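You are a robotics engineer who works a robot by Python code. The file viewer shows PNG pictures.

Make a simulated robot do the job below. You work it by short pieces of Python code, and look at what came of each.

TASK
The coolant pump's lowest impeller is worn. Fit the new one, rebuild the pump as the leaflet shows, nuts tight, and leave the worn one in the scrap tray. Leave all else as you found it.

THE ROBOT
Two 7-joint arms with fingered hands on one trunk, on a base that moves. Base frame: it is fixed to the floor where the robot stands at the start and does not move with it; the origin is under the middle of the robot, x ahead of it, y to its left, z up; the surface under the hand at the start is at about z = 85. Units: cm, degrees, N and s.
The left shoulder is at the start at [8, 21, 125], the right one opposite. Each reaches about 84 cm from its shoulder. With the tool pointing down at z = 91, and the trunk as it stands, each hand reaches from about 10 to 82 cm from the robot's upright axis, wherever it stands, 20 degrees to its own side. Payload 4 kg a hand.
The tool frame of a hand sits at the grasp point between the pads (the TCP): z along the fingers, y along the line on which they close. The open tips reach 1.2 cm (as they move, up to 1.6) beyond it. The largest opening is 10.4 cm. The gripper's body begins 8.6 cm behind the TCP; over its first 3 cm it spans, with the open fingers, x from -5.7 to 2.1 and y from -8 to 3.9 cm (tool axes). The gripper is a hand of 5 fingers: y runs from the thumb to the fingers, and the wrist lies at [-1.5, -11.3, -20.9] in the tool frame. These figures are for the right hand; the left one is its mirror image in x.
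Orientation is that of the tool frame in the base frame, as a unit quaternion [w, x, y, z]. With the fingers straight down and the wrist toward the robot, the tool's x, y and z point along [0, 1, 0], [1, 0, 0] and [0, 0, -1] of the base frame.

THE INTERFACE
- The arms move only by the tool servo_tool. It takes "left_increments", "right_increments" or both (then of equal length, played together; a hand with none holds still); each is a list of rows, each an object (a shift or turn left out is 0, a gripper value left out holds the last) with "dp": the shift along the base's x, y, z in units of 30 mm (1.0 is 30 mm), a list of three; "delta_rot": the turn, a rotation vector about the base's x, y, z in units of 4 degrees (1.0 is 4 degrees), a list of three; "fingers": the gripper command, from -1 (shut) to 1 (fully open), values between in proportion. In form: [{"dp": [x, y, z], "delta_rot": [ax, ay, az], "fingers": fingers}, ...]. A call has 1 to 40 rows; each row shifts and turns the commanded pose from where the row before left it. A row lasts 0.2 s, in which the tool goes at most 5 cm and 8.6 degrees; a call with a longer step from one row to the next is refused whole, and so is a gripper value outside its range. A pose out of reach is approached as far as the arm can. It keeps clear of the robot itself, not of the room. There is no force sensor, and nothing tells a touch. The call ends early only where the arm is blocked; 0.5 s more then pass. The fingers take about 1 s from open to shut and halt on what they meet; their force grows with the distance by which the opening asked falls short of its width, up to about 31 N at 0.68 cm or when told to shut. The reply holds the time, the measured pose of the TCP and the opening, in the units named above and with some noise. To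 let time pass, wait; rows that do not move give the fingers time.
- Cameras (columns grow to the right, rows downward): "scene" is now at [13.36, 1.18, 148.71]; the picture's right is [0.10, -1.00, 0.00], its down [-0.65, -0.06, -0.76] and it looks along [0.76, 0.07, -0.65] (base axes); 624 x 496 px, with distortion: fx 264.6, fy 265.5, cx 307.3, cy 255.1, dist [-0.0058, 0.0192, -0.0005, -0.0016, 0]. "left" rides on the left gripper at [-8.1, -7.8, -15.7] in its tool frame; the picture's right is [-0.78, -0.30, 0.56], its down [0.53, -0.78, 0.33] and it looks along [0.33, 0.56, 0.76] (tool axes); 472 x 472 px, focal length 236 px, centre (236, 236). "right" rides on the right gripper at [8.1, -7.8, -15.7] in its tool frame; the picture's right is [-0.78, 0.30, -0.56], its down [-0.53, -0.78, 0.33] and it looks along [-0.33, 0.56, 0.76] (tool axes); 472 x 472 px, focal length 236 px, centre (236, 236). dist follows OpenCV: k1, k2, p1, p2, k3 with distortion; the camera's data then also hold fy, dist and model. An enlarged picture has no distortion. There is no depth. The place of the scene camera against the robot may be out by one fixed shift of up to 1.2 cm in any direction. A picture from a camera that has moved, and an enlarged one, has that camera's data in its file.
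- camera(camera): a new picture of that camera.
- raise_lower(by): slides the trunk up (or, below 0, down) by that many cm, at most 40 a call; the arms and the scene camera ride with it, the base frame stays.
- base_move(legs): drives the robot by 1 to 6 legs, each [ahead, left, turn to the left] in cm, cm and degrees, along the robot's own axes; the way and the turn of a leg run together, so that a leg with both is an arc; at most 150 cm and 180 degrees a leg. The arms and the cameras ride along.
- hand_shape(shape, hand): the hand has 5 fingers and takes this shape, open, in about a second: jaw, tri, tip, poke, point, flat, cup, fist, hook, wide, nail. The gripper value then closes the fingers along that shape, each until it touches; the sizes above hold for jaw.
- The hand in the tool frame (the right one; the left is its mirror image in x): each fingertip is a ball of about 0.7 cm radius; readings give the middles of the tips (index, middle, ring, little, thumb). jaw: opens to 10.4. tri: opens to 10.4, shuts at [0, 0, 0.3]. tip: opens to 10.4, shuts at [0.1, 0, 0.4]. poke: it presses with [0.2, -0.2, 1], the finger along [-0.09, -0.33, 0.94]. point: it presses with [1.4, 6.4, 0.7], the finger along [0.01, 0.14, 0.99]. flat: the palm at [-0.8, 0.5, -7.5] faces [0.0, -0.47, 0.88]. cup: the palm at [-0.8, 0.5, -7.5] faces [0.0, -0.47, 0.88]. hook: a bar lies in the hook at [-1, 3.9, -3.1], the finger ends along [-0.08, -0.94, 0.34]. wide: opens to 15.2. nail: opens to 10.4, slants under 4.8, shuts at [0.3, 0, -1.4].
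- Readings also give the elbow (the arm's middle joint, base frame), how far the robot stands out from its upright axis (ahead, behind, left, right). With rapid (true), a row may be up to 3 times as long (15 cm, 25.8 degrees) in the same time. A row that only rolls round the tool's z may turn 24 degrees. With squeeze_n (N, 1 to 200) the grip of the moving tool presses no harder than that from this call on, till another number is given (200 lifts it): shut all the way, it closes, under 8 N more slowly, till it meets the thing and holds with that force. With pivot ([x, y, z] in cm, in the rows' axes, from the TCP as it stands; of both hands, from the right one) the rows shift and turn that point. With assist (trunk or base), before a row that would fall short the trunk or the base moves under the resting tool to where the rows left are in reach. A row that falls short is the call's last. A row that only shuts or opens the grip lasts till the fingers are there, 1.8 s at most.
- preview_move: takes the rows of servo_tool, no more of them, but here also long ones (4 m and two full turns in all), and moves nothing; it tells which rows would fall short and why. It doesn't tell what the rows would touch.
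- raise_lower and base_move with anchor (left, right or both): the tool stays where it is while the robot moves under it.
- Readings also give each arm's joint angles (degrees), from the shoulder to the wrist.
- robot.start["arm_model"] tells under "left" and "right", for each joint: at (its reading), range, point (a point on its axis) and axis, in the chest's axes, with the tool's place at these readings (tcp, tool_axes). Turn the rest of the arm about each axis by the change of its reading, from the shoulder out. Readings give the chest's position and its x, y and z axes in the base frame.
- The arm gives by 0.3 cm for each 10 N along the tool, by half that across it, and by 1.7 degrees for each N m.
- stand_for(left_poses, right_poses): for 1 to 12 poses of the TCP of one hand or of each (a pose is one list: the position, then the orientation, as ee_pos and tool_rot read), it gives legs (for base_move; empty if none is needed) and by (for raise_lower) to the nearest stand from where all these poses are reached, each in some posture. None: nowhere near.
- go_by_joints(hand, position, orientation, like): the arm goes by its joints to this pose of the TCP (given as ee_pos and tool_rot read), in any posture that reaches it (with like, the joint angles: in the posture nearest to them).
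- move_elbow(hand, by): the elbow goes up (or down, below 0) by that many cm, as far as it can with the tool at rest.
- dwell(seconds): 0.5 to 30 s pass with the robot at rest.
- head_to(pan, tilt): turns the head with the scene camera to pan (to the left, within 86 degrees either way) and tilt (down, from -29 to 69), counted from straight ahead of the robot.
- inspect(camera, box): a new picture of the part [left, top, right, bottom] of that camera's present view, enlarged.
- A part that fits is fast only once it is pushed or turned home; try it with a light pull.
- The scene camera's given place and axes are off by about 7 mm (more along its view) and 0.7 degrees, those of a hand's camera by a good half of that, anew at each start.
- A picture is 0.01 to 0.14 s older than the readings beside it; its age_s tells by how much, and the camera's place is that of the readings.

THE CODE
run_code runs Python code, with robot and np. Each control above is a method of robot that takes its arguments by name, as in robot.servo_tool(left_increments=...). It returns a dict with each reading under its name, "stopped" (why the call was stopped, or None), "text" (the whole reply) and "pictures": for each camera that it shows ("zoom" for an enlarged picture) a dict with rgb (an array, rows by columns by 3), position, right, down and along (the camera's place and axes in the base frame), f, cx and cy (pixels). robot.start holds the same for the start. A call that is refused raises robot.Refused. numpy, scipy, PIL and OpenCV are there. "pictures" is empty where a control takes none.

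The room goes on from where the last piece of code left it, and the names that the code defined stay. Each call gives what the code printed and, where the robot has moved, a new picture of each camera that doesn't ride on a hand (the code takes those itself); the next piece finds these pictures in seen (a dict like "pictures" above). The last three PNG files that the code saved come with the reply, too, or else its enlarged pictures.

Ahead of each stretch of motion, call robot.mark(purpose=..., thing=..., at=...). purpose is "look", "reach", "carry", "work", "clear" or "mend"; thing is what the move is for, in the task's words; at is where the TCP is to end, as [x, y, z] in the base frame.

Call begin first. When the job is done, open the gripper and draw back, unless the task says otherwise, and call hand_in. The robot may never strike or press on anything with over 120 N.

Request:
begin()

```text
The code runs in /workdir/runs/start0.
time_s: 0.0
left_ee_pos: [45.1, 38.65, 122.49]
left_tool_rot: [0.0, 0.707, 0.707, -0.002]
left_opening: 10.37
left_shape: jaw
left_fingertips: [[-0.65, 5.78, 0.28], [1.12, 5.87, 0.42], [2.78, 6.0, 0.08], [4.27, 5.66, -1.97], [-0.02, -5.97, 0.21]]
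left_joint angles: [64.9, 80.0, -32.6, 97.4, 68.1, -112.2, 13.1]
left_elbow: [19.56, 47.94, 118.18]
right_ee_pos: [58.39, -10.16, 113.23]
right_tool_rot: [0.0, 0.707, 0.707, -0.002]
right_opening: 10.36
right_shape: jaw
right_fingertips: [[0.65, 5.8, 0.29], [-1.12, 5.87, 0.36], [-2.73, 5.91, 0.02], [-4.28, 5.71, -1.87], [0.04, -6.0, 0.21]]
right_joint angles: [-32.5, 63.8, 27.6, 86.9, -32.0, -104.0, -9.1]
right_elbow: [29.36, -6.19, 110.21]
trunk travel left (down, up): [-62.5, 21.5]
robot x, y, heading: [-0.21, 0.14, 0.0]
stands out: [65.9, 27.0, 54.9, 29.7]
chest position: [0.38, 0.11, 125.0]
chest axes: [[1.0, 0.0, -0.0027], [0.0, 1.0, -0.0014], [0.0027, 0.0014, 1.0]]
head pan, tilt: [5.5, 40.4]
at 0 s; pictures: scene
```

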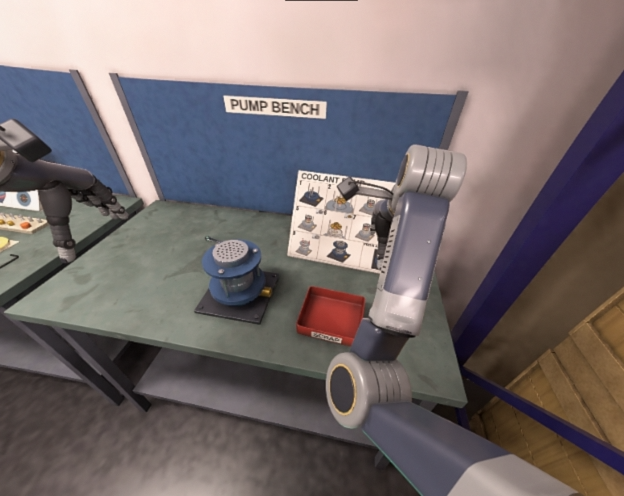

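```python
from PIL import Image
import json
print(robot.start.keys())
print(robot.start['arm_model'])
def save(p,name,scale=1):
    im=Image.fromarray(p['rgb'].astype(np.uint8))
    if scale!=1: im=im.resize((int(im.width*scale),int(im.height*scale)),Image.LANCZOS)
    im.save(name)
r=robot.inspect(camera='scene',box=[280,160,410,280]); z1=r['pictures']['zoom']; save(z1,'z1.png'); print(z1['rgb'].shape, {k:v for k,v in z1.items() if k!='rgb'})
r=robot.inspect(camera='scene',box=[180,220,300,330]); z2=r['pictures']['zoom']; save(z2,'z2.png')
r=robot.camera(camera='right'); pr=r['pictures']['right']; save(pr,'r.png',2)
print(r['text'])
```

```text
dict_keys(['stopped', 'text', 'time_s', 'left_ee_pos', 'left_tool_rot', 'left_opening', 'left_shape', 'left_fingertips', 'left_joint angles', 'left_elbow', 'right_ee_pos', 'right_tool_rot', 'right_opening', 'right_shape', 'right_fingertips', 'right_joint angles', 'right_elbow', 'trunk travel left (down, up)', 'robot x, y, heading', 'stands out', 'chest position', 'chest axes', 'head pan, tilt', 'pictures', 'arm_model'])
{'left': {'at': [64.93, 79.98, -32.62, 97.42, 68.14, -112.18, 13.1], 'range': [[-107.0, 107.0], [-66.0, 124.0], [-147.0, 147.0], [2.0, 147.0], [-164.0, 164.0], [-115.0, 115.0], [-172.0, 172.0]], 'point': [[7.65, 20.81, 7.06], [7.67, 20.82, 0.06], [11.43, 28.85, -1.48], [19.1, 47.78, -6.75], [22.83, 44.01, 1.5], [32.82, 39.7, 18.75], [37.06, 39.71, 13.18]], 'axis': [[-0.0027, -0.0014, 1.0], [0.9058, -0.4237, 0.0018], [-0.4177, -0.8922, 0.1716], [0.7246, -0.4411, -0.5296], [-0.4897, 0.2112, -0.8459], [-0.1803, -0.9738, -0.1388], [-0.6051, -0.0014, 0.7962]], 'slides': [False, False, False, False, False, False, False], 'tcp': [44.25, 38.24, -2.12], 'tool_axes': [[-0.0002, 1.0, 0.0016], [1.0, 0.0001, 0.0041], [0.0041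, 0.0016, -1.0]]}, 'right': {'at': [-32.48, 63.79, 27.58, 86.94, -31.99, -103.99, -9.12], 'range': [[-107.0, 107.0], [-66.0, 124.0], [-147.0, 147.0], [2.0, 147.0], [-164.0, 164.0], [-115.0, 115.0], [-172.0, 172.0]], 'point': [[7.65, -21.19, 7.0], [7.67, -21.18, 0.0], [14.49, -16.84, -3.95], [29.25, -6.34, -14.76], [33.72, -8.82, -6.39], [46.29, -11.99, 9.36], [50.53, -11.98, 3.79]], 'axis': [[0.0027, 0.0014, -1.0], [0.5371, -0.8435, 0.0002], [0.758, 0.4825, -0.4389], [0.3047, -0.8569, -0.4158], [0.6164, -0.1554, 0.772], [-0.1263, -0.9872, -0.0978], [0.6052, 0.0015, -0.7961]], 'slides': [False, False, False, False, False, False, False], 'tcp': [57.73, -10.45, -11.51], 'tool_axes': [[0.0001, 1.0, 0.0019], [1.0, -0.0001, 0.0043], [0.0043, 0.0019, -1.0]]}}
(497, 624, 3) {'position': array([ 13.36,   1.18, 148.71]), 'right': array([ 0.0963, -0.9954,  0.0012]), 'down': array([-0.6474, -0.0635, -0.7595]), 'along': array([ 0.756 ,  0.0724, -0.6505]), 'f': 1097.9, 'cx': 154.9, 'cy': 393.3, 'age_s': 0.049}
taken
at 0 s; pictures: z1.png, z2.png, r.png
```

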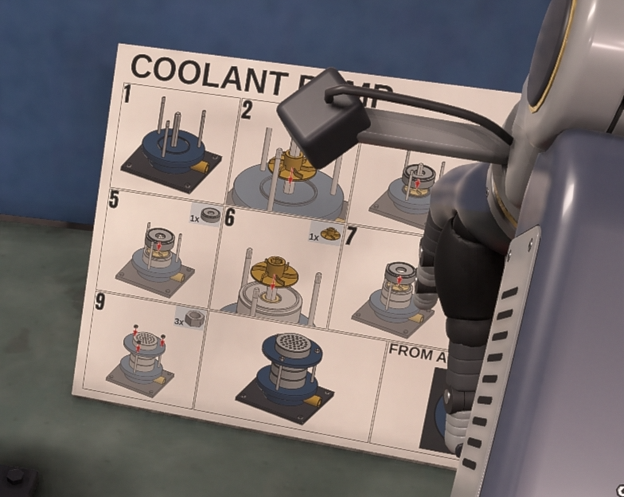

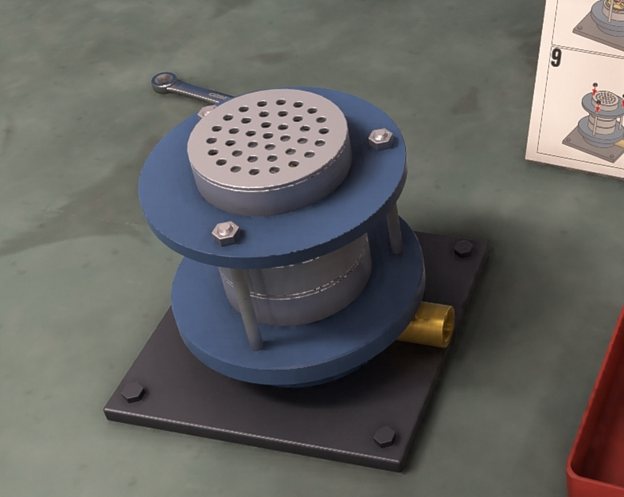

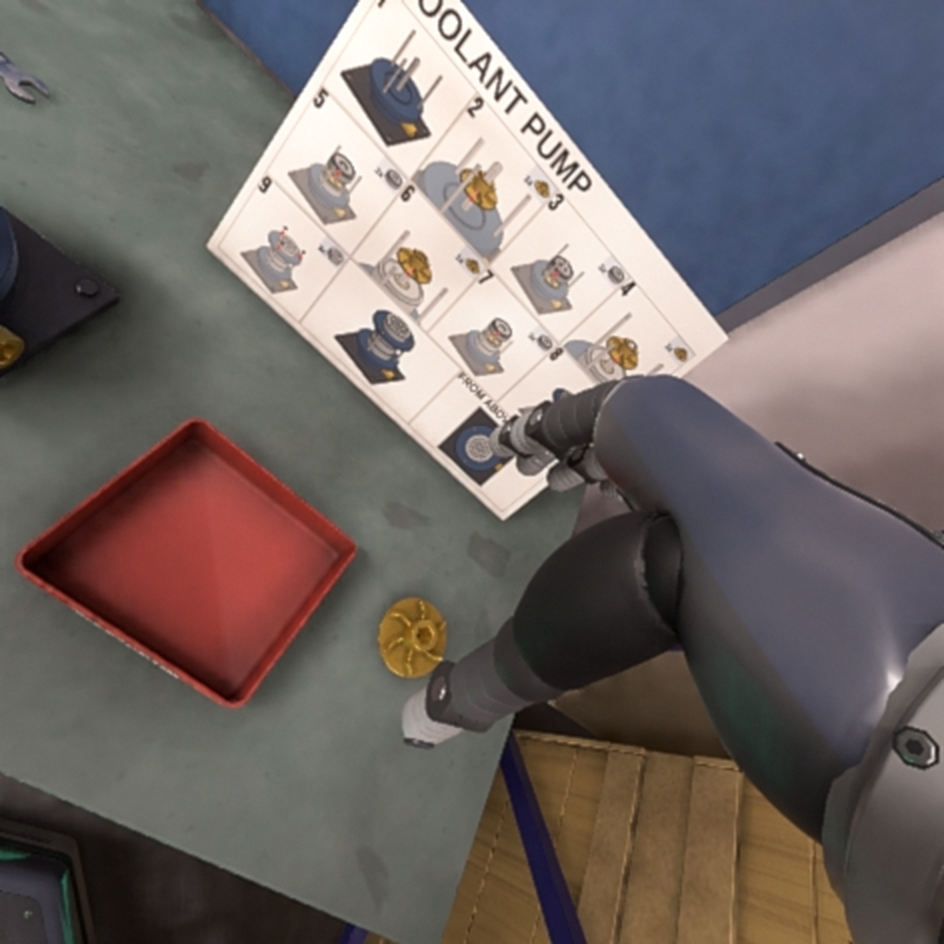

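```python
r=robot.inspect(camera='right',box=[100,0,260,160]); z1=r['pictures']['zoom']; save(z1,'z1.png',2); print(z1['rgb'].shape)
r=robot.inspect(camera='right',box=[205,100,365,260]); z2=r['pictures']['zoom']; save(z2,'z2.png',2)
r=robot.camera(camera='left'); pl=r['pictures']['left']; save(pl,'l.png',2)
print({k:v for k,v in pl.items() if k!='rgb'})
print({k:v for k,v in pr.items() if k!='rgb'})
```

```text
(472, 472, 3)
{'position': array([ 37.24,  30.63, 138.22]), 'right': array([-0.2967, -0.7767, -0.5556]), 'down': array([-0.7776,  0.5342, -0.3316]), 'along': array([ 0.5544,  0.3337, -0.7624]), 'f': 236.5, 'cx': 236.0, 'cy': 236.0, 'age_s': 0.047}
{'position': array([ 50.61,  -2.08, 128.87]), 'right': array([ 0.2971, -0.7761,  0.5561]), 'down': array([-0.778 , -0.5345, -0.3303]), 'along': array([ 0.5536, -0.3345, -0.7626]), 'f': 236.5, 'cx': 236.0, 'cy': 236.0, 'age_s': 0.024}
at 0 s; pictures: z1.png, z2.png, l.png
```

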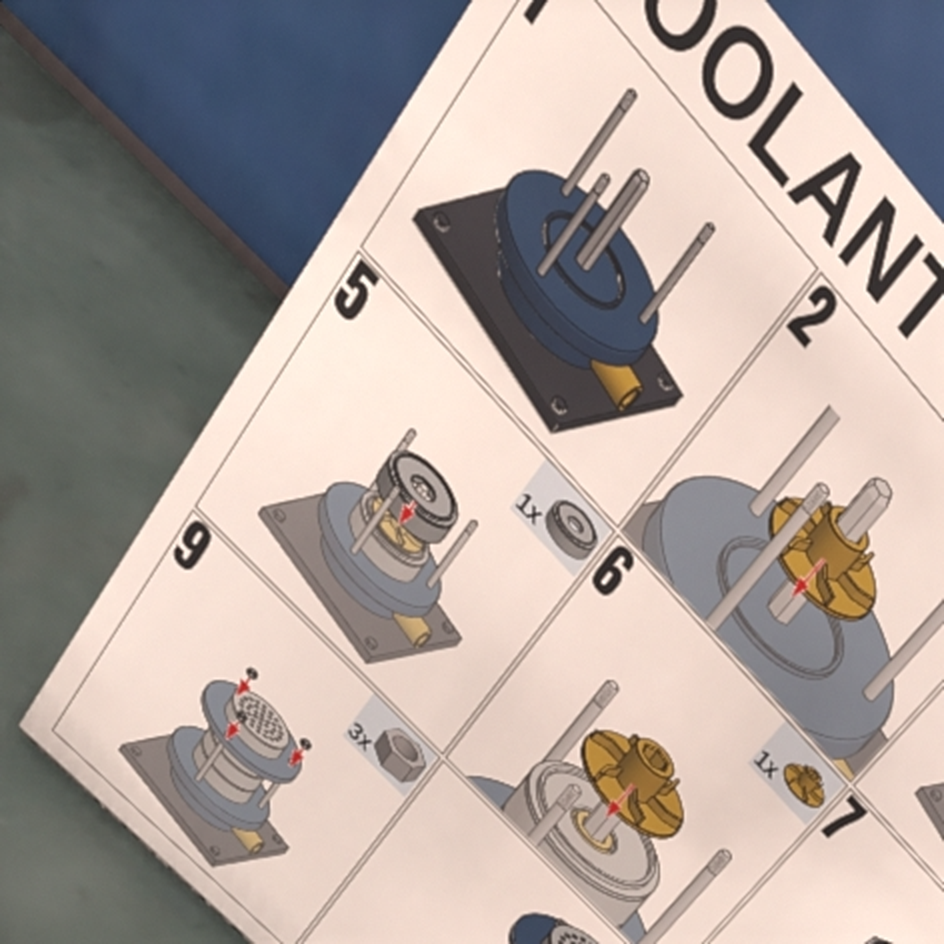

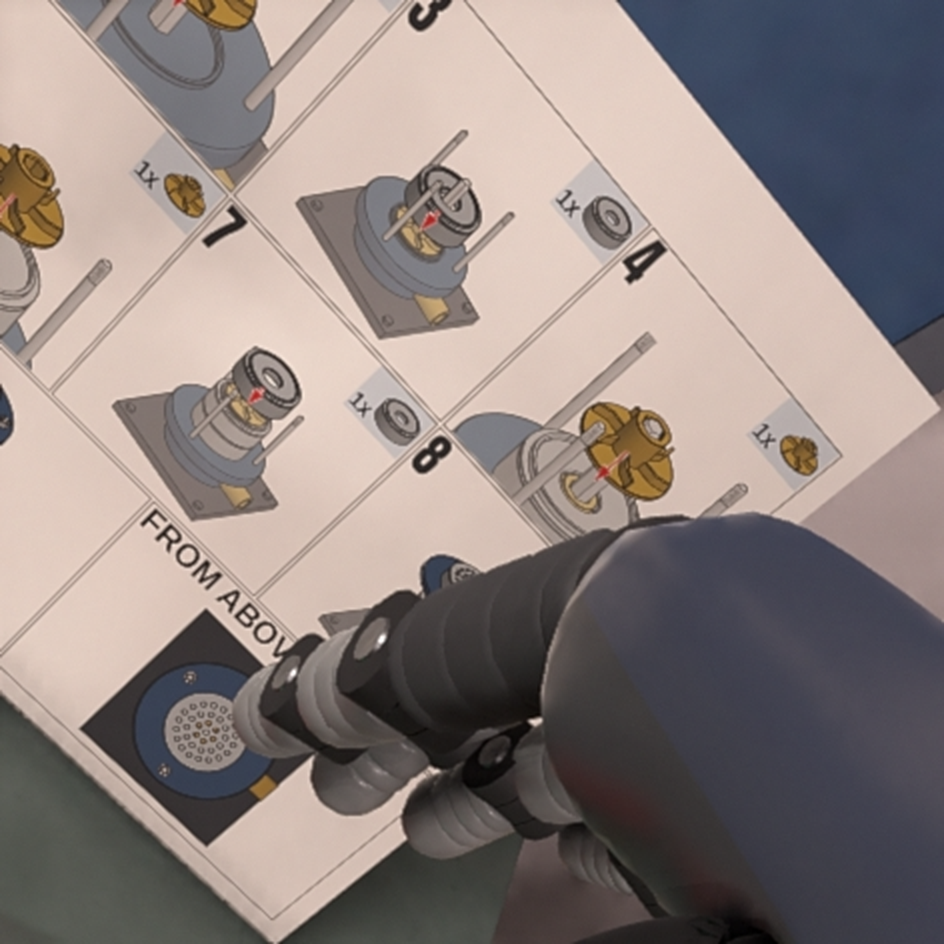

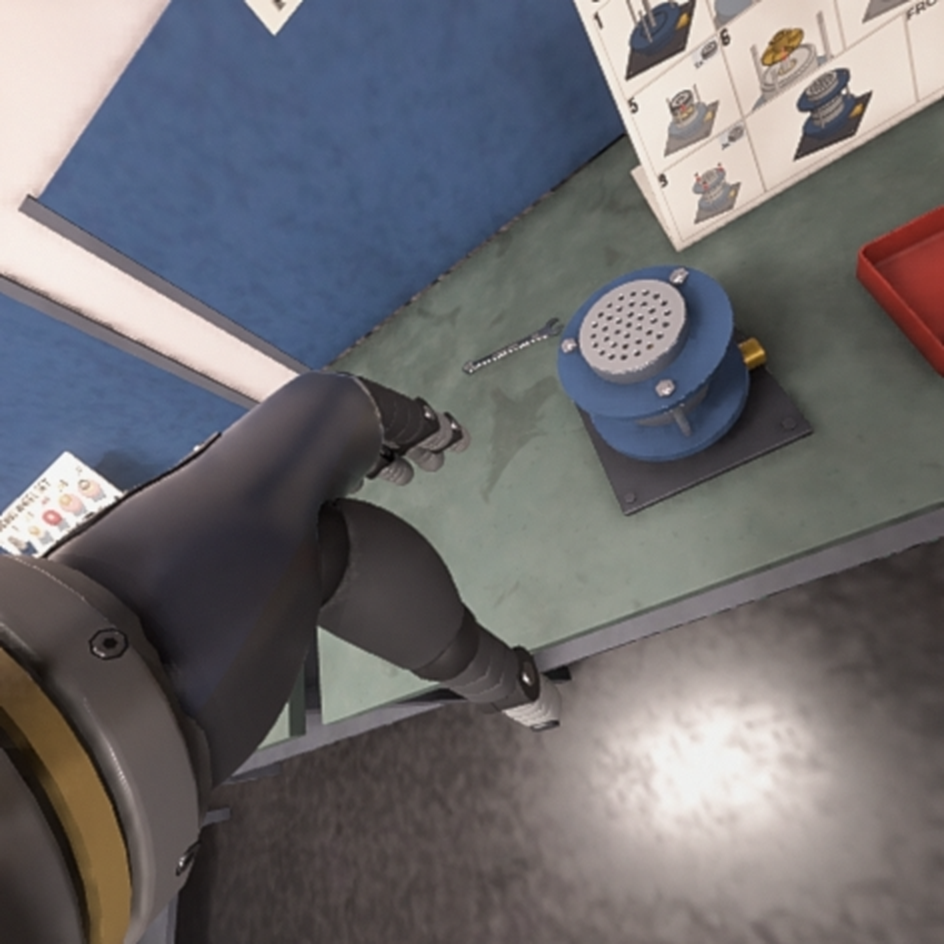

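```python
import cv2
def unit(v): v=np.asarray(v,float); return v/np.linalg.norm(v)
def ray(p,u,v):
    f=p['f']; fy=p.get('fy',f)
    x=(u-p['cx'])/f; y=(v-p['cy'])/fy
    if p.get('dist') is not None:
        K=np.array([[f,0,p['cx']],[0,fy,p['cy']],[0,0,1.]])
        x,y=cv2.undistortPoints(np.array([[[u,v]]],float),K,np.array(p['dist'],float))[0,0]
    return unit(x*np.array(p['right'])+y*np.array(p['down'])+np.array(p['along']))
def hit(p,u,v,z):
    d=ray(p,u,v); o=np.array(p['position']); return o+d*(z-o[2])/d[2]
def proj(p,P):
    P=np.atleast_2d(np.asarray(P,float))-np.array(p['position'])
    z=P@np.array(p['along']); x=P@np.array(p['right'])/z; y=P@np.array(p['down'])/z
    f=p['f']; fy=p.get('fy',f)
    if p.get('dist') is not None:
        k1,k2,p1,p2,k3=p['dist']; r2=x*x+y*y; s=1+k1*r2+k2*r2**2+k3*r2**3
        x,y=x*s+2*p1*x*y+p2*(r2+2*x*x), y*s+p1*(r2+2*y*y)+2*p2*x*y
    return np.c_[f*x+p['cx'],fy*y+p['cy']]
def tri(obs):
    A=np.zeros((3,3)); b=np.zeros(3)
    for p,u,v in obs:
        d=ray(p,u,v); M=np.eye(3)-np.outer(d,d); A+=M; b+=M@np.array(p['position'])
    X=np.linalg.solve(A,b)
    return X,[np.linalg.norm(np.cross(X-np.array(p['position']),ray(p,u,v))) for p,u,v in obs]
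def zoom(cam,box):
    return robot.inspect(camera=cam,box=[int(round(b)) for b in box])['pictures']['zoom']
def zoomat(cam,u,v,h):
    return zoom(cam,[u-h,v-h,u+h,v+h])
def tile(ims,name,cols=2,scale=1):
    ims=[i['rgb'] if isinstance(i,dict) else i for i in ims]
    H=max(i.shape[0] for i in ims); W=max(i.shape[1] for i in ims)
    rows=(len(ims)+cols-1)//cols
    out=np.zeros((H*rows,W*cols,3),np.uint8)
    for k,i in enumerate(ims):
        out[(k//cols)*H:(k//cols)*H+i.shape[0],(k%cols)*W:(k%cols)*W+i.shape[1]]=i
    save({'rgb':out},name,scale)
def rot(im,a):
    return np.array(Image.fromarray(im).rotate(a,resample=Image.BICUBIC))
zs=[zoomat('right',u,v,36) for u,v in [(195,46),(240,98),(275,135),(305,178),(165,95),(202,138),(247,172),(140,130),(188,175)]]
tile([rot(z['rgb'],37) for z in zs[:4]],'a.png',2,1.3)
tile([rot(z['rgb'],37) for z in zs[4:8]],'b.png',2,1.3)
```

```text
at 0 s; pictures: a.png, b.png
```

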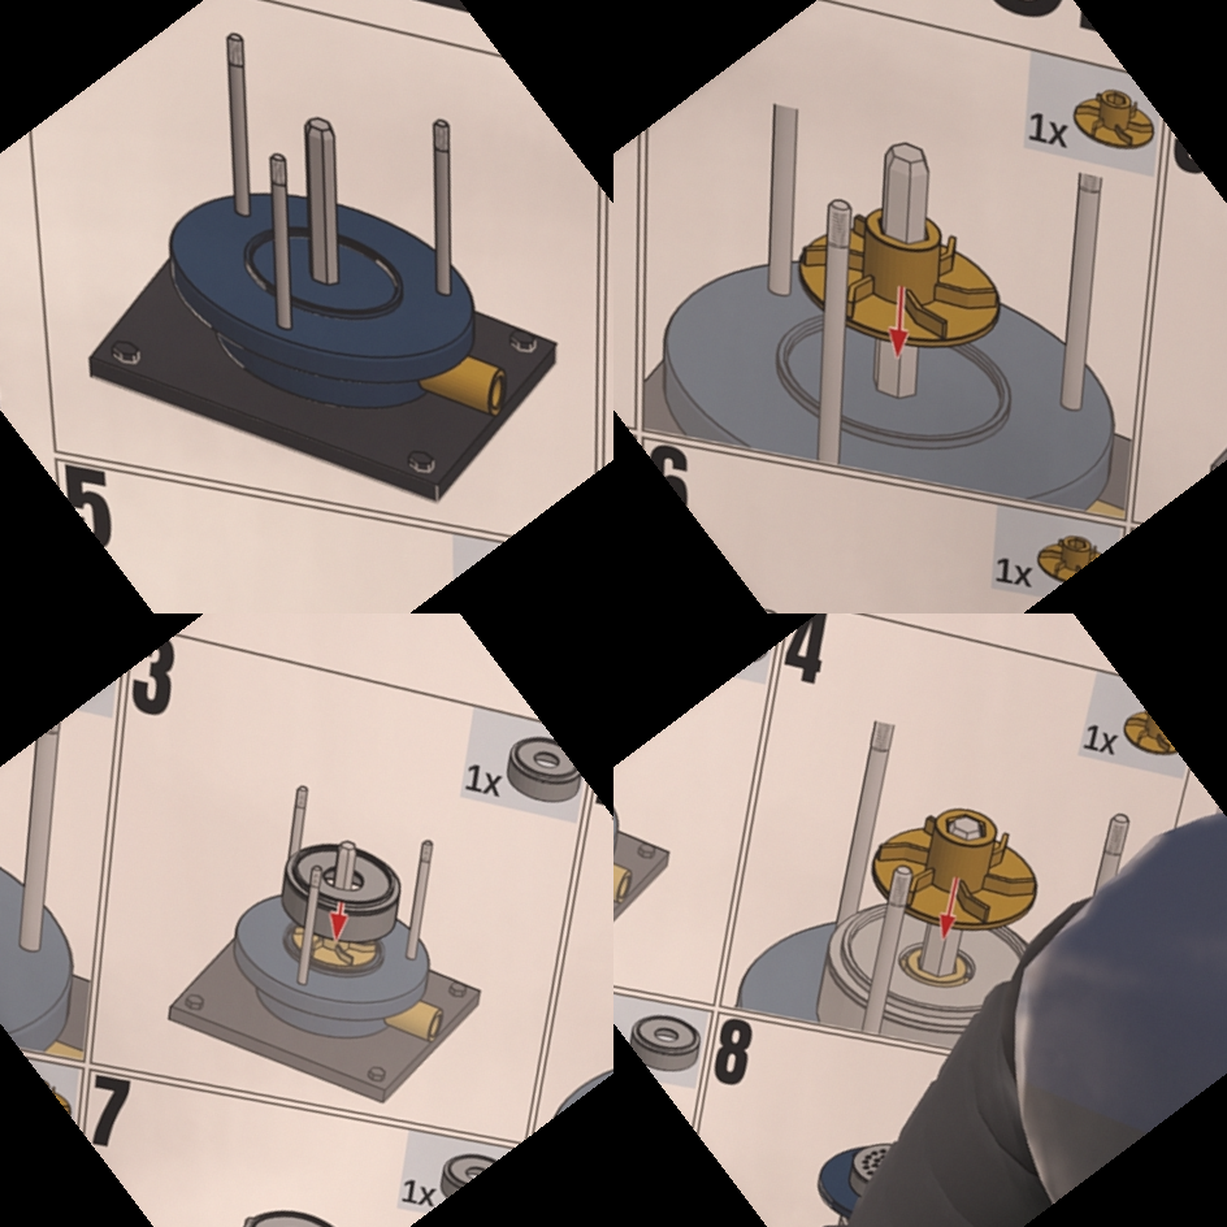

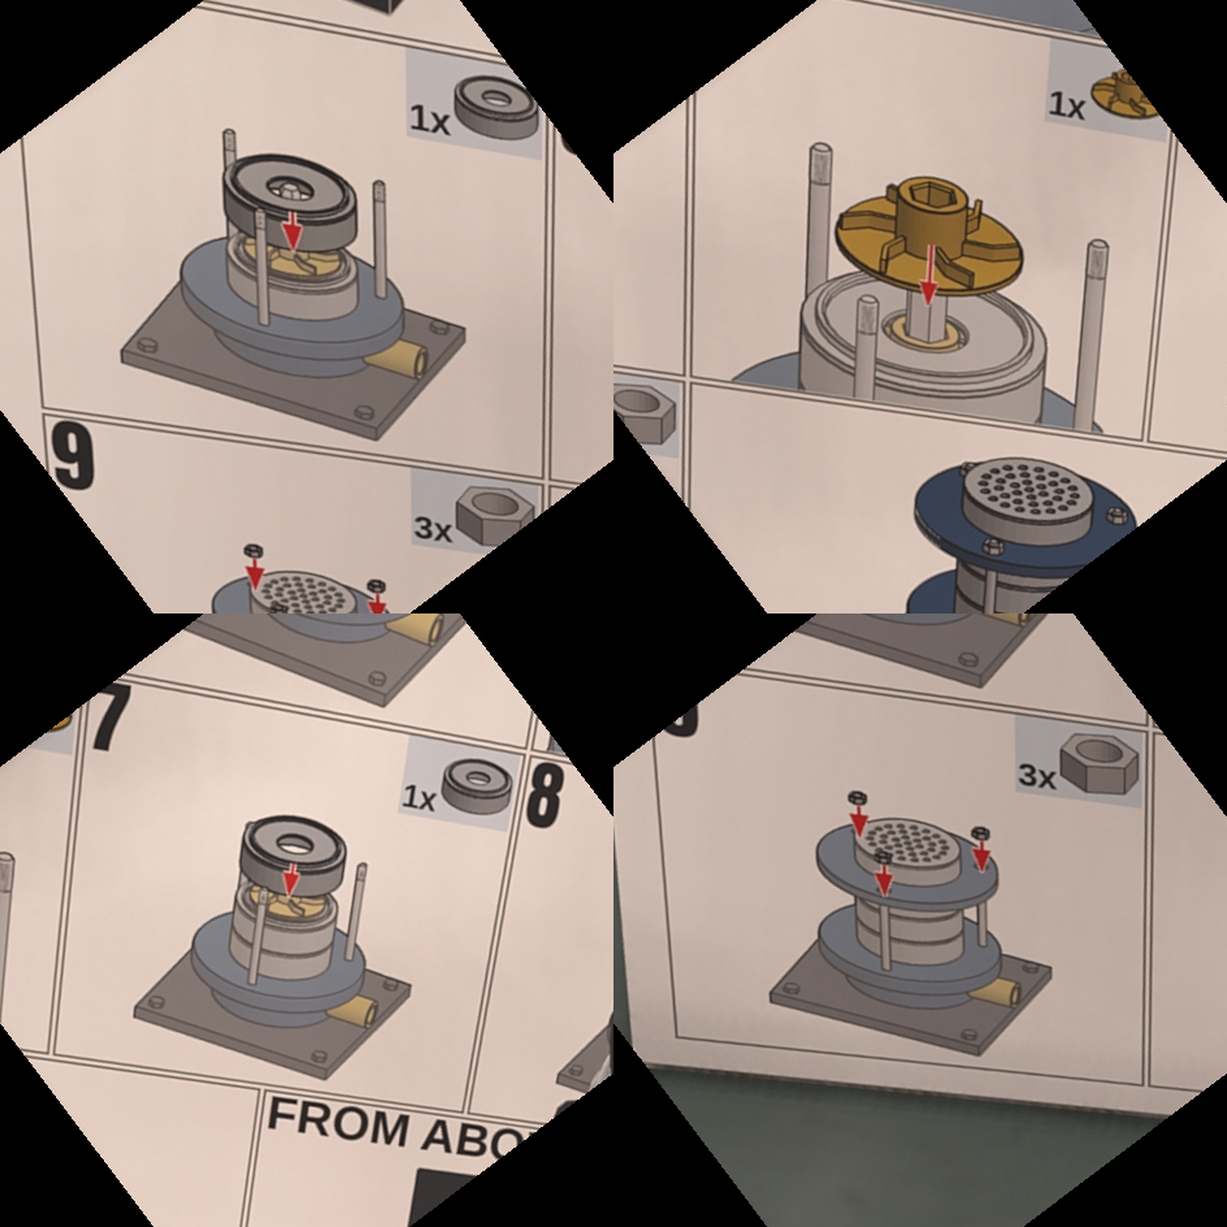

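```python
sc=robot.start['pictures']['scene']; print({k:v for k,v in sc.items() if k!='rgb'})
zs1=zoom('scene',[190,225,294,308]); save(zs1,'a.png',2)
zl1=zoom('left',[275,122,385,232]); save(zl1,'b.png',2.5)
zl2=zoom('left',[218,133,298,213]); save(zl2,'c.png',2)
```

```text
{'position': array([ 13.36,   1.18, 148.71]), 'right': array([ 0.0963, -0.9954,  0.0012]), 'down': array([-0.6474, -0.0635, -0.7595]), 'along': array([ 0.756 ,  0.0724, -0.6505]), 'f': 264.6, 'cx': 307.3, 'cy': 255.1, 'fy': 265.5, 'dist': array([-0.0058,  0.0192, -0.0005, -0.0016,  0.    ]), 'model': 'radial', 'age_s': 0.049}
at 0 s; pictures: a.png, b.png, c.png
```

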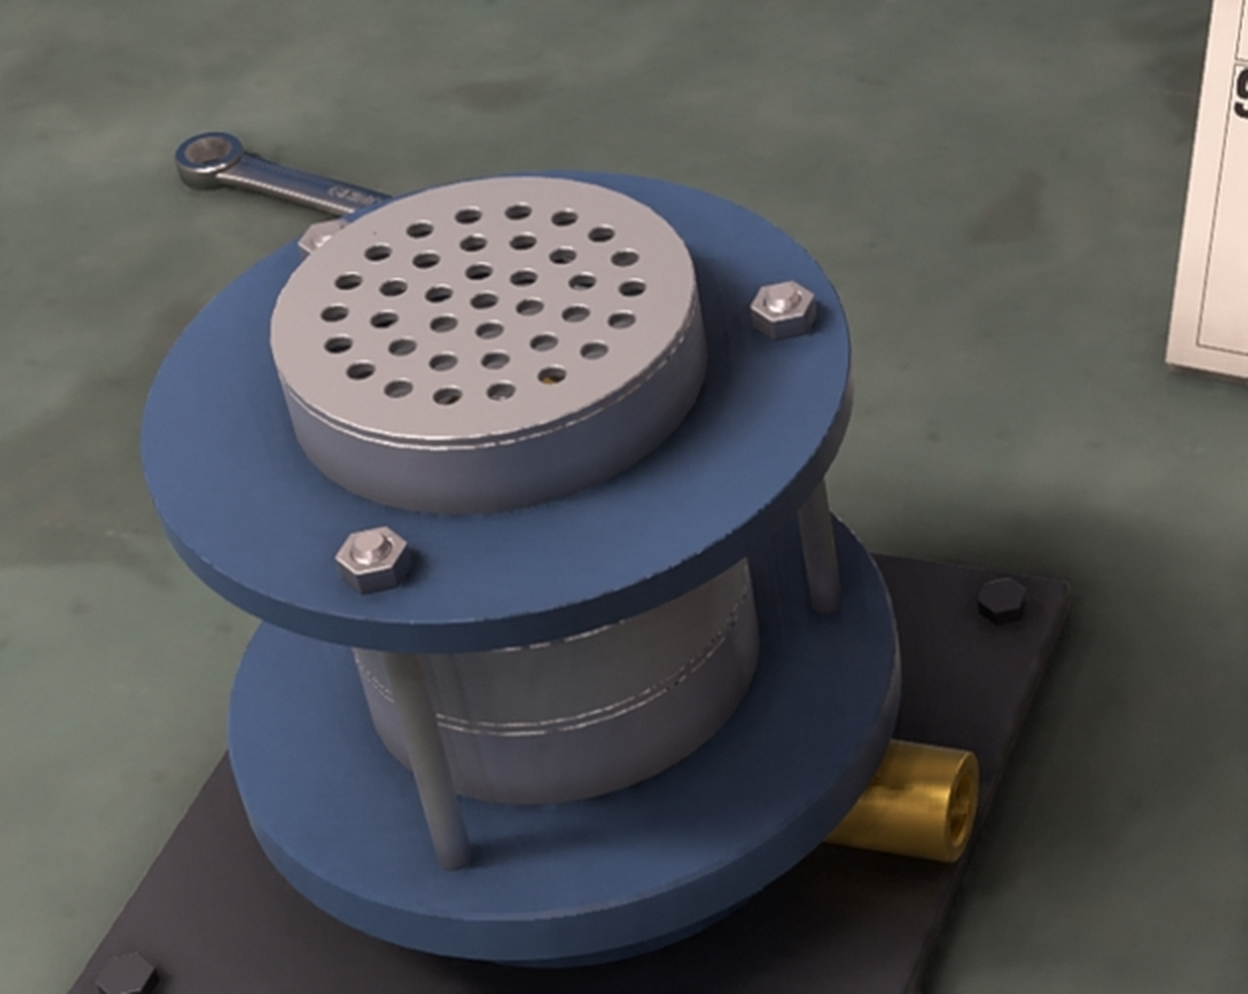

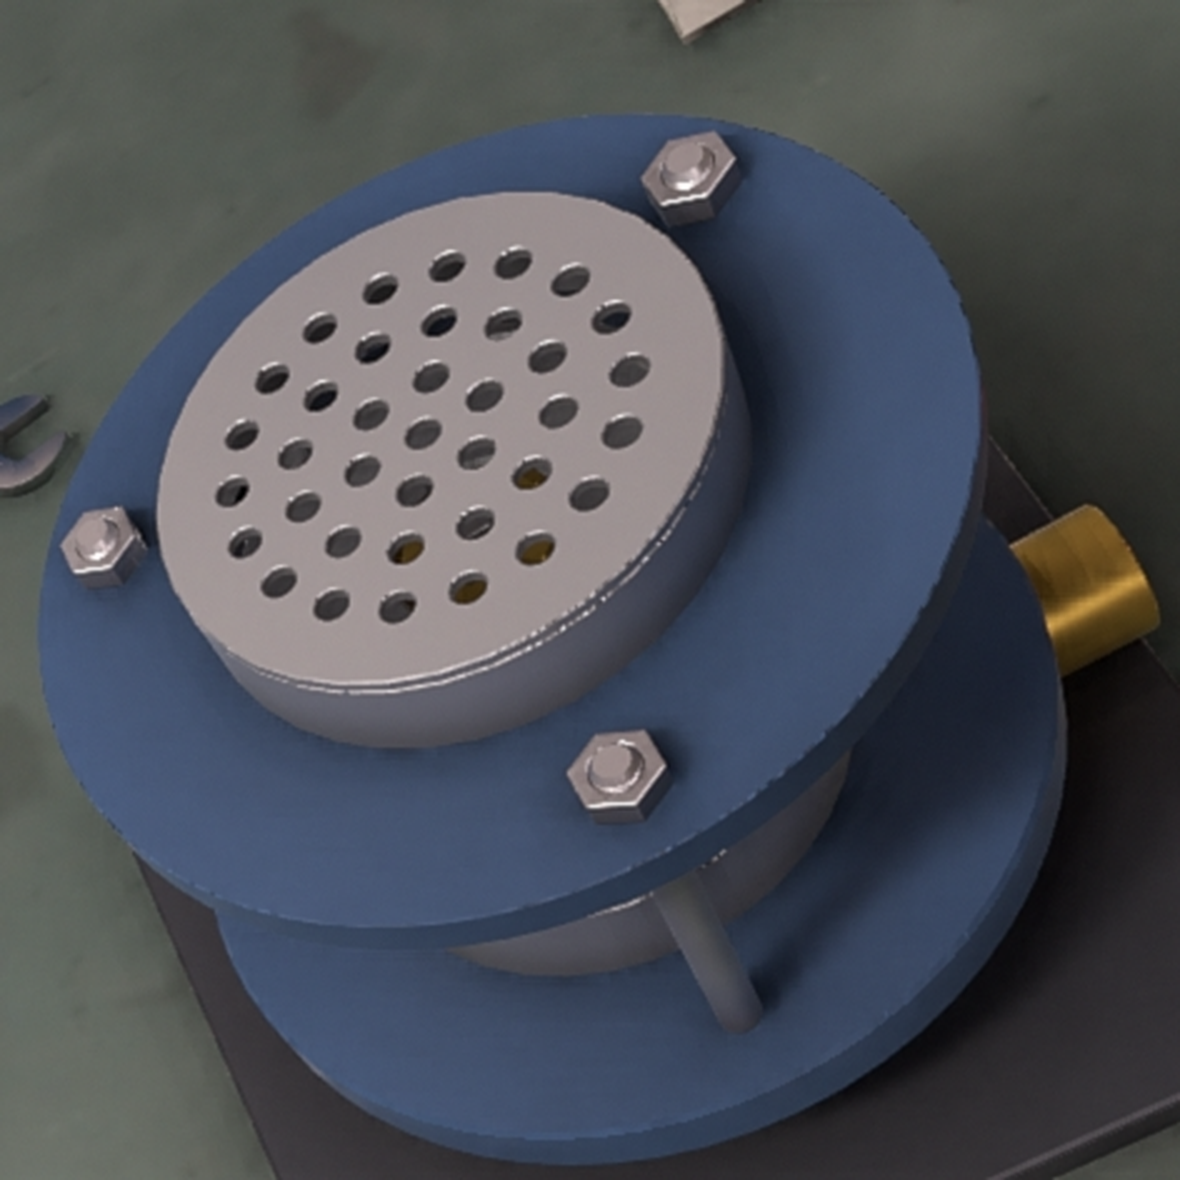

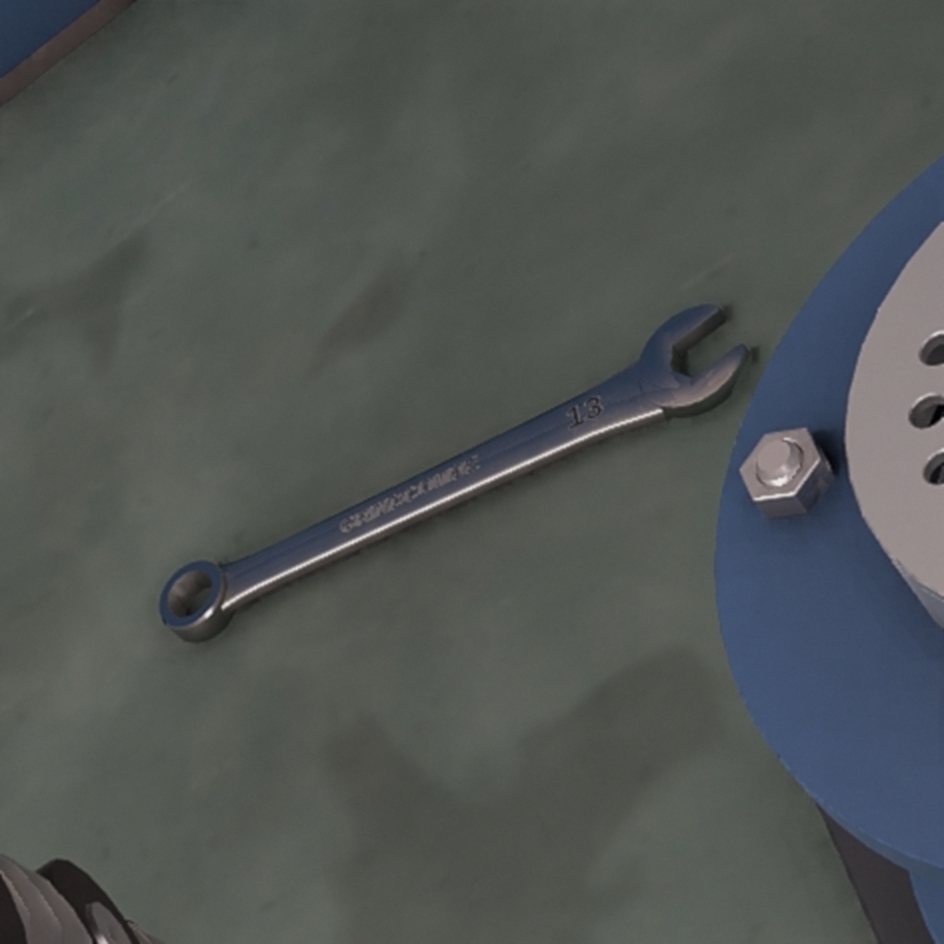

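```python
np.set_printoptions(precision=2,suppress=True,linewidth=160)
pts={'studA(near)':((370,541),(613,765)),'studB(right)':((782,294),(684,160)),'studC(far-left)':((323,233),(93,531)),'strainer':((484,301),(422,433)),'rodAfoot':((454,860),(741,1017))}
for k,(a,b) in pts.items():
    print(k,tri([(zs1,a[0]/2,a[1]/2),(zl1,b[0]/2.5,b[1]/2.5)]))
print('ring',tri([(zs1,209/2,151/2),(zl2,191/2,594/2)]))
for nm,uv in {'ring':(191,594),'open':(712,352),'mid':(450,490)}.items(): print(nm,hit(zl2,uv[0]/2,uv[1]/2,85.5))
print('table corners')
for uv in [(5,313),(159,200),(467,400),(425,234),(289,255),(378,272),(195,311),(260,323),(279,273),(297,333),(311,295),(365,305)]:
    print(uv,hit(sc,*uv,85))
print('new impeller',hit(pr,412/2,637/2,85.3))
print('tray',[hit(pr,u/2,v/2,88) for u,v in [(20,562),(195,422),(355,548),(237,707)]])
print('leaflet',[hit(pr,u/2,v/2,85) for u,v in [(208,245),(505,518)]])
```

```text
studA(near) (array([ 59.53,  27.59, 102.14]), [np.float64(0.023277454868258836), np.float64(0.023277454868257677)])
studB(right) (array([ 68.8 ,  21.07, 101.85]), [np.float64(0.029350545293674663), np.float64(0.029350545293647806)])
studC(far-left) (array([ 69.36,  32.1 , 102.45]), [np.float64(0.10341178689626031), np.float64(0.10341178689626894)])
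strainer (array([ 65.96,  26.94, 103.5 ]), [np.float64(0.030994162366823994), np.float64(0.030994162366850896)])
rodAfoot (array([59.58, 27.7 , 92.01]), [np.float64(0.17749092884125942), np.float64(0.17749092884126716)])
ring (array([90.56, 46.83, 88.04]), [np.float64(0.15077581150039604), np.float64(0.15077581150037714)])
ring [93.47 47.63 85.5 ]
open [88.75 32.67 85.5 ]
mid [90.53 40.01 85.5 ]
table corners
(5, 313) [53.4  92.33 85.  ]
(159, 200) [121.18  83.91  85.  ]
(467, 400) [ 40.99 -32.53  85.  ]
(425, 234) [105.26 -38.42  85.  ]
(289, 255) [86.8  15.02 85.  ]
(378, 272) [ 80.89 -16.88  85.  ]
(195, 311) [58.85 38.96 85.  ]
(260, 323) [56.58 18.82 85.  ]
(279, 273) [77.09 17.02 85.  ]
(297, 333) [54.36  7.92 85.  ]
(311, 295) [68.35  5.25 85.  ]
(365, 305) [ 65.99 -11.43  85.  ]
new impeller [ 61.84 -21.49  85.3 ]
tray [array([54.27,  7.12, 88.  ]), array([68.53,  4.77, 88.  ]), array([ 65.84, -11.87,  88.  ]), array([51.27, -9.37, 88.  ])]
leaflet [array([87.12, 14.96, 85.  ]), array([ 79.55, -27.65,  85.  ])]
at 0 s; pictures: none, as the robot has not moved
```

```python
import time
za=zoomat('left',236,184,12); zb=zoomat('left',277,163,12); zi0=zoomat('right',206,318,24); zc=zoomat('scene',208,238,10)
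tile([za,zb,zi0,zc],'a.png',2,1.2)
print(za['f'],zi0['f'])
print([m for m in dir(robot) if not m.startswith('_')])
print(robot.preview_move(left_increments=[{'dp':[5,0,-5]}])['text'])
```

```text
3783.3 2325.2
['Refused', 'start']
every row is in reach
left fingertips at the last pose, as now bent (base frame): [[65.6, 37.9, 107.3], [65.7, 39.6, 107.2], [65.8, 41.3, 107.6], [65.5, 42.8, 109.5], [53.9, 38.5, 107.4]]
at 0 s; pictures: scene, a.png
```

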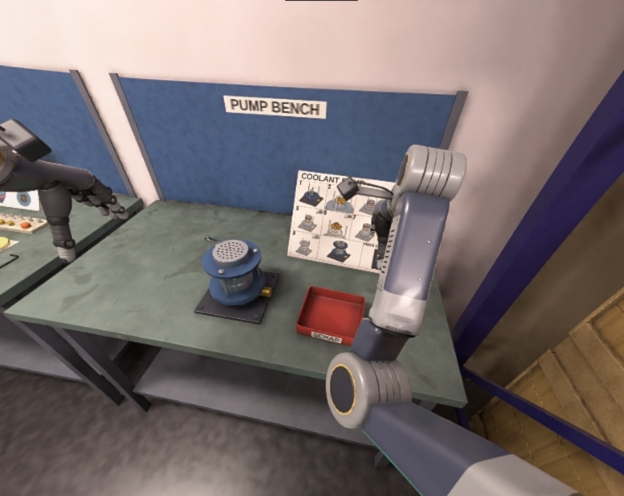

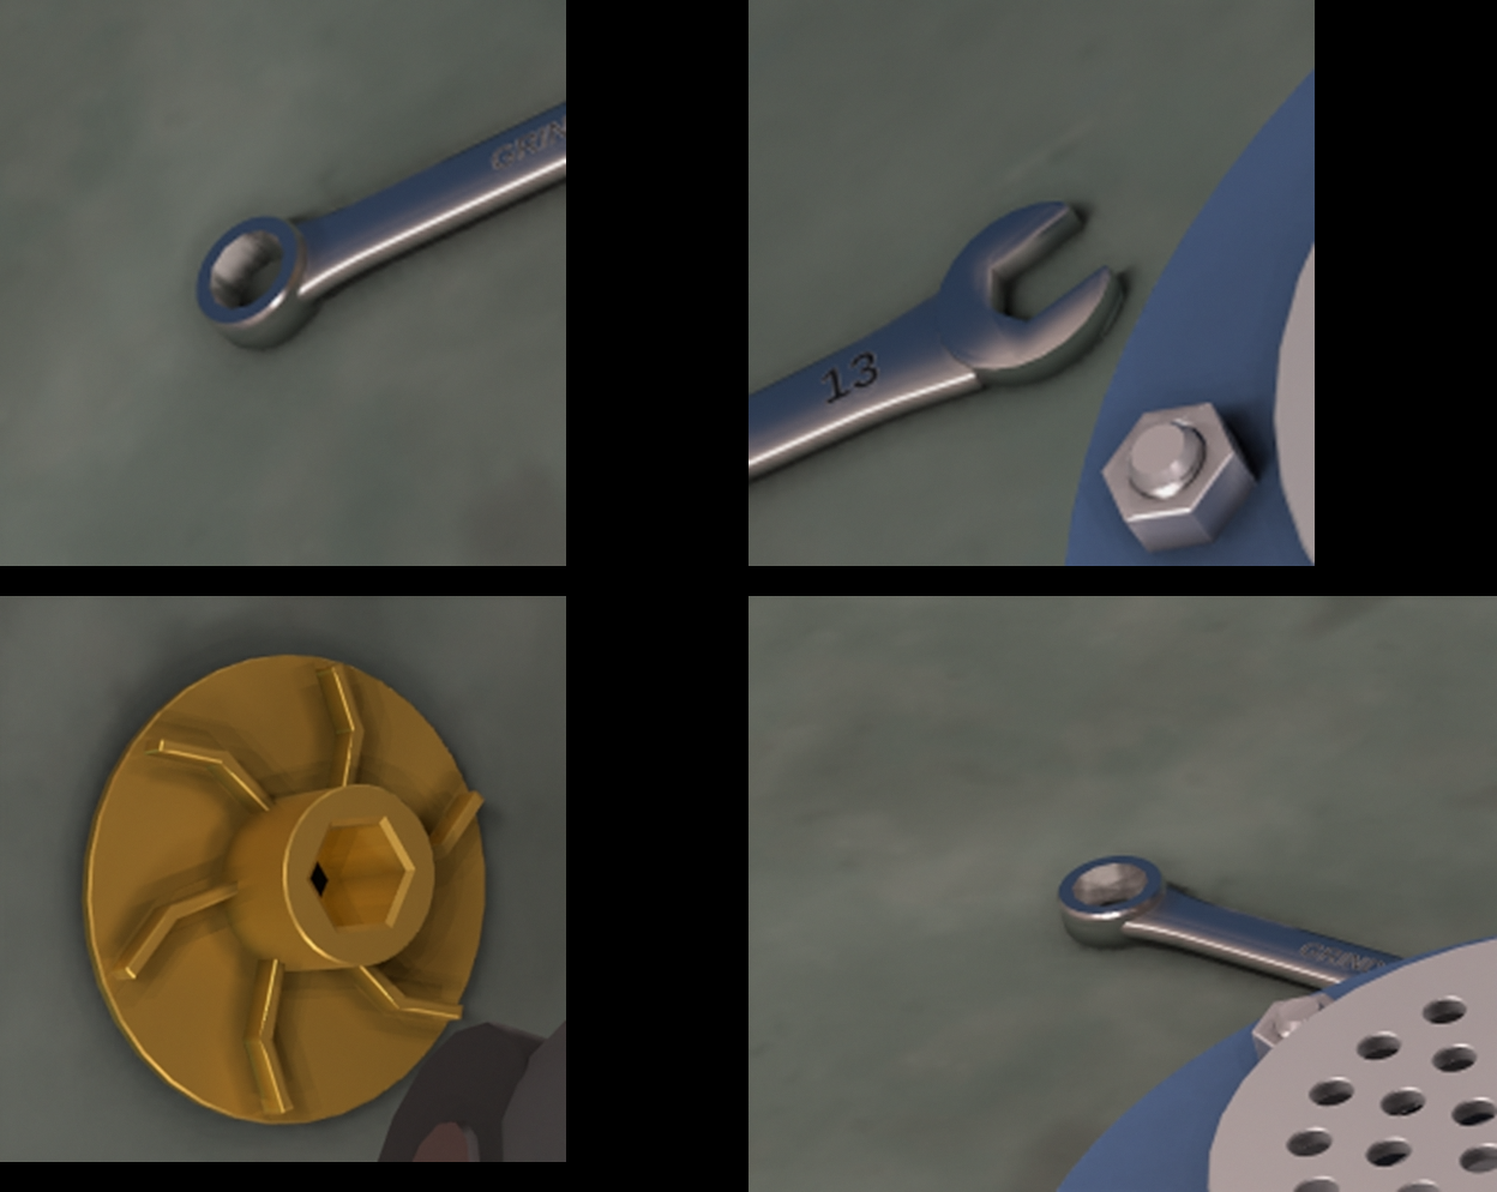

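```python
from scipy.optimize import least_squares
def fitcircle(P):
    P=np.array(P)[:,:2]; A=np.c_[2*P,np.ones(len(P))]; s=np.linalg.lstsq(A,(P**2).sum(1),rcond=None)[0]
    r=np.sqrt(s[2]+s[0]**2+s[1]**2); return s[:2],r,np.abs(np.linalg.norm(P-s[:2],axis=1)-r).max()
def H(p,uvs,z,s=1): return np.array([hit(p,u/s,v/s,z) for u,v in uvs])
st=H(zl1,[(613,765),(684,160),(93,531)],101.7,2.5); print(st,fitcircle(st))
top=[(157,510),(220,352),(355,237),(530,191),(680,250),(725,370),(690,505),(560,630),(350,683),(220,633)]
for z in (103,103.5,104): print('strainer',z,fitcircle(H(zl1,top,z,2.5)))
fl=[(38,630),(150,395),(400,175),(640,114),(880,190),(980,400),(935,610),(760,792),(400,927),(170,872)]
for z in (100,100.5,101): print('flange',z,fitcircle(H(zl1,fl,z,2.5)))
lo=[(220,915),(330,1075),(560,1139),(800,1080),(1000,905),(1060,700),(1020,555)]
for z in (90,91,92): print('lower',z,fitcircle(H(zl1,lo,z,2.5)))
ch=[(450,952),(560,976),(660,955),(745,912),(830,810),(850,745)]
for z in (90,91,92): print('ch',z,fitcircle(H(zl1,ch,z,2.5)))
nut=H(zl1,[(567,775),(597,735),(647,729),(668,765),(638,808),(587,812)],101.4,2.5); print(fitcircle(nut), fitcircle(nut)[1]*np.sqrt(3))
im=np.array([(90,890),(160,720),(290,655),(430,730),(485,880),(430,1045),(275,1118),(140,1040)])-[0,596]
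print('imp',fitcircle(H(zi0,im,85.3,1.2)))
hb=np.array([(287,875),(360,785),(435,875),(357,964)])-[0,596]
for z in (87,87.5,88):print('hub',z,fitcircle(H(zi0,hb,z,1.2)))
hx=np.array([(305,880),(330,824),(388,818),(414,870),(390,928),(332,933)])-[0,596]
print(fitcircle(H(zi0,hx,87.6,1.2)))
print('base front', [hit(pr,u/2,v/2,z) for u,v in [(75,840),(90,940)] for z in (25,35)])
```

```text
[[ 59.83  27.54 101.7 ]
 [ 68.97  21.02 101.7 ]
 [ 70.16  32.09 101.7 ]] (array([66.28, 26.91]), np.float64(6.480037062415826), np.float64(1.0611955758577096e-11))
strainer 103 (array([66.31, 26.82]), np.float64(4.618941321421343), np.float64(0.12693455859094804))
strainer 103.5 (array([65.9 , 26.88]), np.float64(4.553368616688027), np.float64(0.12513253476145003))
strainer 104 (array([65.48, 26.93]), np.float64(4.487795911954361), np.float64(0.1233305109315257))
flange 100 (array([66.78, 26.74]), np.float64(7.918181246079386), np.float64(0.355612468883189))
flange 100.5 (array([66.4, 26.8]), np.float64(7.814594364262512), np.float64(0.35096029111111715))
flange 101 (array([66.01, 26.85]), np.float64(7.711007482445764), np.float64(0.3463081133393304))
lower 90 (array([67.24, 26.75]), np.float64(8.251649673447409), np.float64(0.0401892147436822))
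lower 91 (array([66.62, 26.83]), np.float64(8.080524628374127), np.float64(0.03935575944010772))
lower 92 (array([65.99, 26.91]), np.float64(7.9093995833001705), np.float64(0.0385223041360252))
ch 90 (array([67.44, 26.8 ]), np.float64(4.837542322919301), np.float64(0.03306622314642382))
ch 91 (array([66.81, 26.88]), np.float64(4.737220001831717), np.float64(0.03238048645804259))
ch 92 (array([66.19, 26.96]), np.float64(4.636897680743328), np.float64(0.03169474976882025))
(array([59.88, 27.52]), np.float64(0.7675327435391073), np.float64(0.020144015098876422)) 1.3294057082824666
imp (array([ 61.99, -21.69]), np.float64(3.603393805152404), np.float64(0.04698344540249755))
hub 87 (array([ 62.12, -21.96]), np.float64(1.3589295607989462), np.float64(0.00832479721173729))
hub 87.5 (array([ 61.99, -21.73]), np.float64(1.3427015985261601), np.float64(0.008225384778744349))
hub 88 (array([ 61.85, -21.49]), np.float64(1.3264736362523972), np.float64(0.008125972343108412))
(array([ 61.93, -21.66]), np.float64(0.9778099802568638), np.float64(0.03234879122883272))
base front [array([29.57, -8.99, 25.  ]), array([31.6 , -8.33, 35.  ]), array([ 19.82, -18.05,  25.  ]), array([ 22.78, -16.51,  35.  ])]
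at 0 s; pictures: none, as the robot has not moved
```

```python
from scipy.spatial.transform import Rotation as Rt
AM=robot.start['arm_model']
def q2R(q): return Rt.from_quat([q[1],q[2],q[3],q[0]]).as_matrix()
def R2q(R):
    x,y,z,w=Rt.from_matrix(R).as_quat(); return [w,x,y,z]
def rv(v): return Rt.from_rotvec(v).as_matrix()
def Rz(a): return rv([0,0,np.radians(a)])
R0=np.array([[0,1,0],[1,0,0],[0,0,-1.]]).T
def Ry(yaw): return Rz(yaw)@R0   # yaw = direction of tool y (thumb->fingers) in base frame
def yaw_of(R): return np.degrees(np.arctan2(R[1,1],R[0,1]))
def rod(a,t):
    K=np.array([[0,-a[2],a[1]],[a[2],0,-a[0]],[-a[1],a[0],0]]); return np.eye(3)+np.sin(t)*K+(1-np.cos(t))*K@K
def fk(h,q,chest=(0.38,0.11,125),CR=np.eye(3)):
    m=AM[h]; R=np.array(CR).copy(); t=np.array(chest,float); P=[];A=[]
    for i in range(7):
        a=unit(m['axis'][i]); p=np.array(m['point'][i]); Ri=rod(a,np.radians(q[i]-m['at'][i]))
        P.append(R@p+t); A.append(R@a)
        t=R@(p-Ri@p)+t; R=R@Ri
    return R@np.array(m['tcp'])+t, R@np.array(m['tool_axes']).T, np.array(P), np.array(A)
def ik(h,pos,Rg,q0,chest,it=60):
    rg=np.array(AM[h]['range']); q=np.array(q0,float); mid=rg.mean(1); half=(rg[:,1]-rg[:,0])/2
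    for k in range(it):
        p,R,P,A=fk(h,q,chest)
        e=np.r_[np.array(pos)-p,20*Rt.from_matrix(Rg@R.T).as_rotvec()]
        J=np.r_[np.cross(A,p-P).T,20*A.T]
        Ji=J.T@np.linalg.inv(J@J.T+1.0*np.eye(6))
        x=(q-mid)/half
        dq=Ji@e+(np.eye(7)-np.linalg.pinv(J)@J)@(-0.15*x**7)
        dq=np.degrees(dq); dq*=min(1,12/max(1e-9,np.abs(dq).max()))
        q=np.clip(q+dq,rg[:,0]+2,rg[:,1]-2)
        if np.linalg.norm(e)<0.02 and k>6: break
    return q,np.linalg.norm(e)
def rollrange(h,pos,chest,y0=0):
    q,e=ik(h,pos,Ry(y0),AM[h]['at'],chest,150)
    if e>0.1: return None
    out=[]
    for s in (-1,1):
        qq=q.copy(); y=y0
        while abs(y)<300:
            q2,e=ik(h,pos,Ry(y+s*10),qq,chest,30)
            if e>0.1: break
            y+=s*10; qq=q2
        out.append(y)
    return out
t0=time.time()
T={'A':(60,27.5,101),'B':(69,21,101),'C':(70,32,101),'wr':(91,40,86),'imp':(62,-21.7,87),'tray':(60,-2,88),'shaft':(66.3,27,93),'L':(64,55,87)}
for chest in [(12,12,125),(12,12,140),(12,25,140),(12,35,140)]:
    for h in ('left','right'):
        print(chest,h,{k:rollrange(h,v,chest) for k,v in T.items()})
print(time.time()-t0)
```

```text
(12, 12, 125) left {'A': [-190, 120], 'B': [-140, 110], 'C': [-130, 120], 'wr': None, 'imp': None, 'tray': [-130, 70], 'shaft': [-160, 60], 'L': [-90, 160]}
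(12, 12, 125) right {'A': [-70, 140], 'B': [-70, 110], 'C': [-20, 80], 'wr': None, 'imp': [-190, 160], 'tray': [-180, 200], 'shaft': [-50, 110], 'L': None}
(12, 12, 140) left {'A': [-200, 70], 'B': [-120, 110], 'C': [-110, 120], 'wr': None, 'imp': None, 'tray': [-100, 30], 'shaft': [-120, 120], 'L': [-50, 120]}
(12, 12, 140) right {'A': [-60, 130], 'B': [-50, 100], 'C': [-10, 70], 'wr': None, 'imp': [-140, 90], 'tray': [-140, 150], 'shaft': [-20, 80], 'L': None}
(12, 25, 140) left {'A': [-200, 60], 'B': [-110, 70], 'C': [-110, 100], 'wr': None, 'imp': None, 'tray': None, 'shaft': [-110, 80], 'L': [-90, 120]}
(12, 25, 140) right {'A': [-120, 170], 'B': [-90, 120], 'C': [-50, 100], 'wr': None, 'imp': [-120, 50], 'tray': [-160, 130], 'shaft': [-70, 110], 'L': None}
(12, 35, 140) left {'A': [-150, 100], 'B': [-90, 30], 'C': [-100, 70], 'wr': None, 'imp': None, 'tray': None, 'shaft': [-100, 50], 'L': [-100, 120]}
(12, 35, 140) right {'A': [-160, 200], 'B': [-120, 120], 'C': [-80, 110], 'wr': None, 'imp': [-100, 10], 'tray': [-150, 90], 'shaft': [-100, 120], 'L': None}
7.6424243450164795
at 0 s; pictures: none, as the robot has not moved
```

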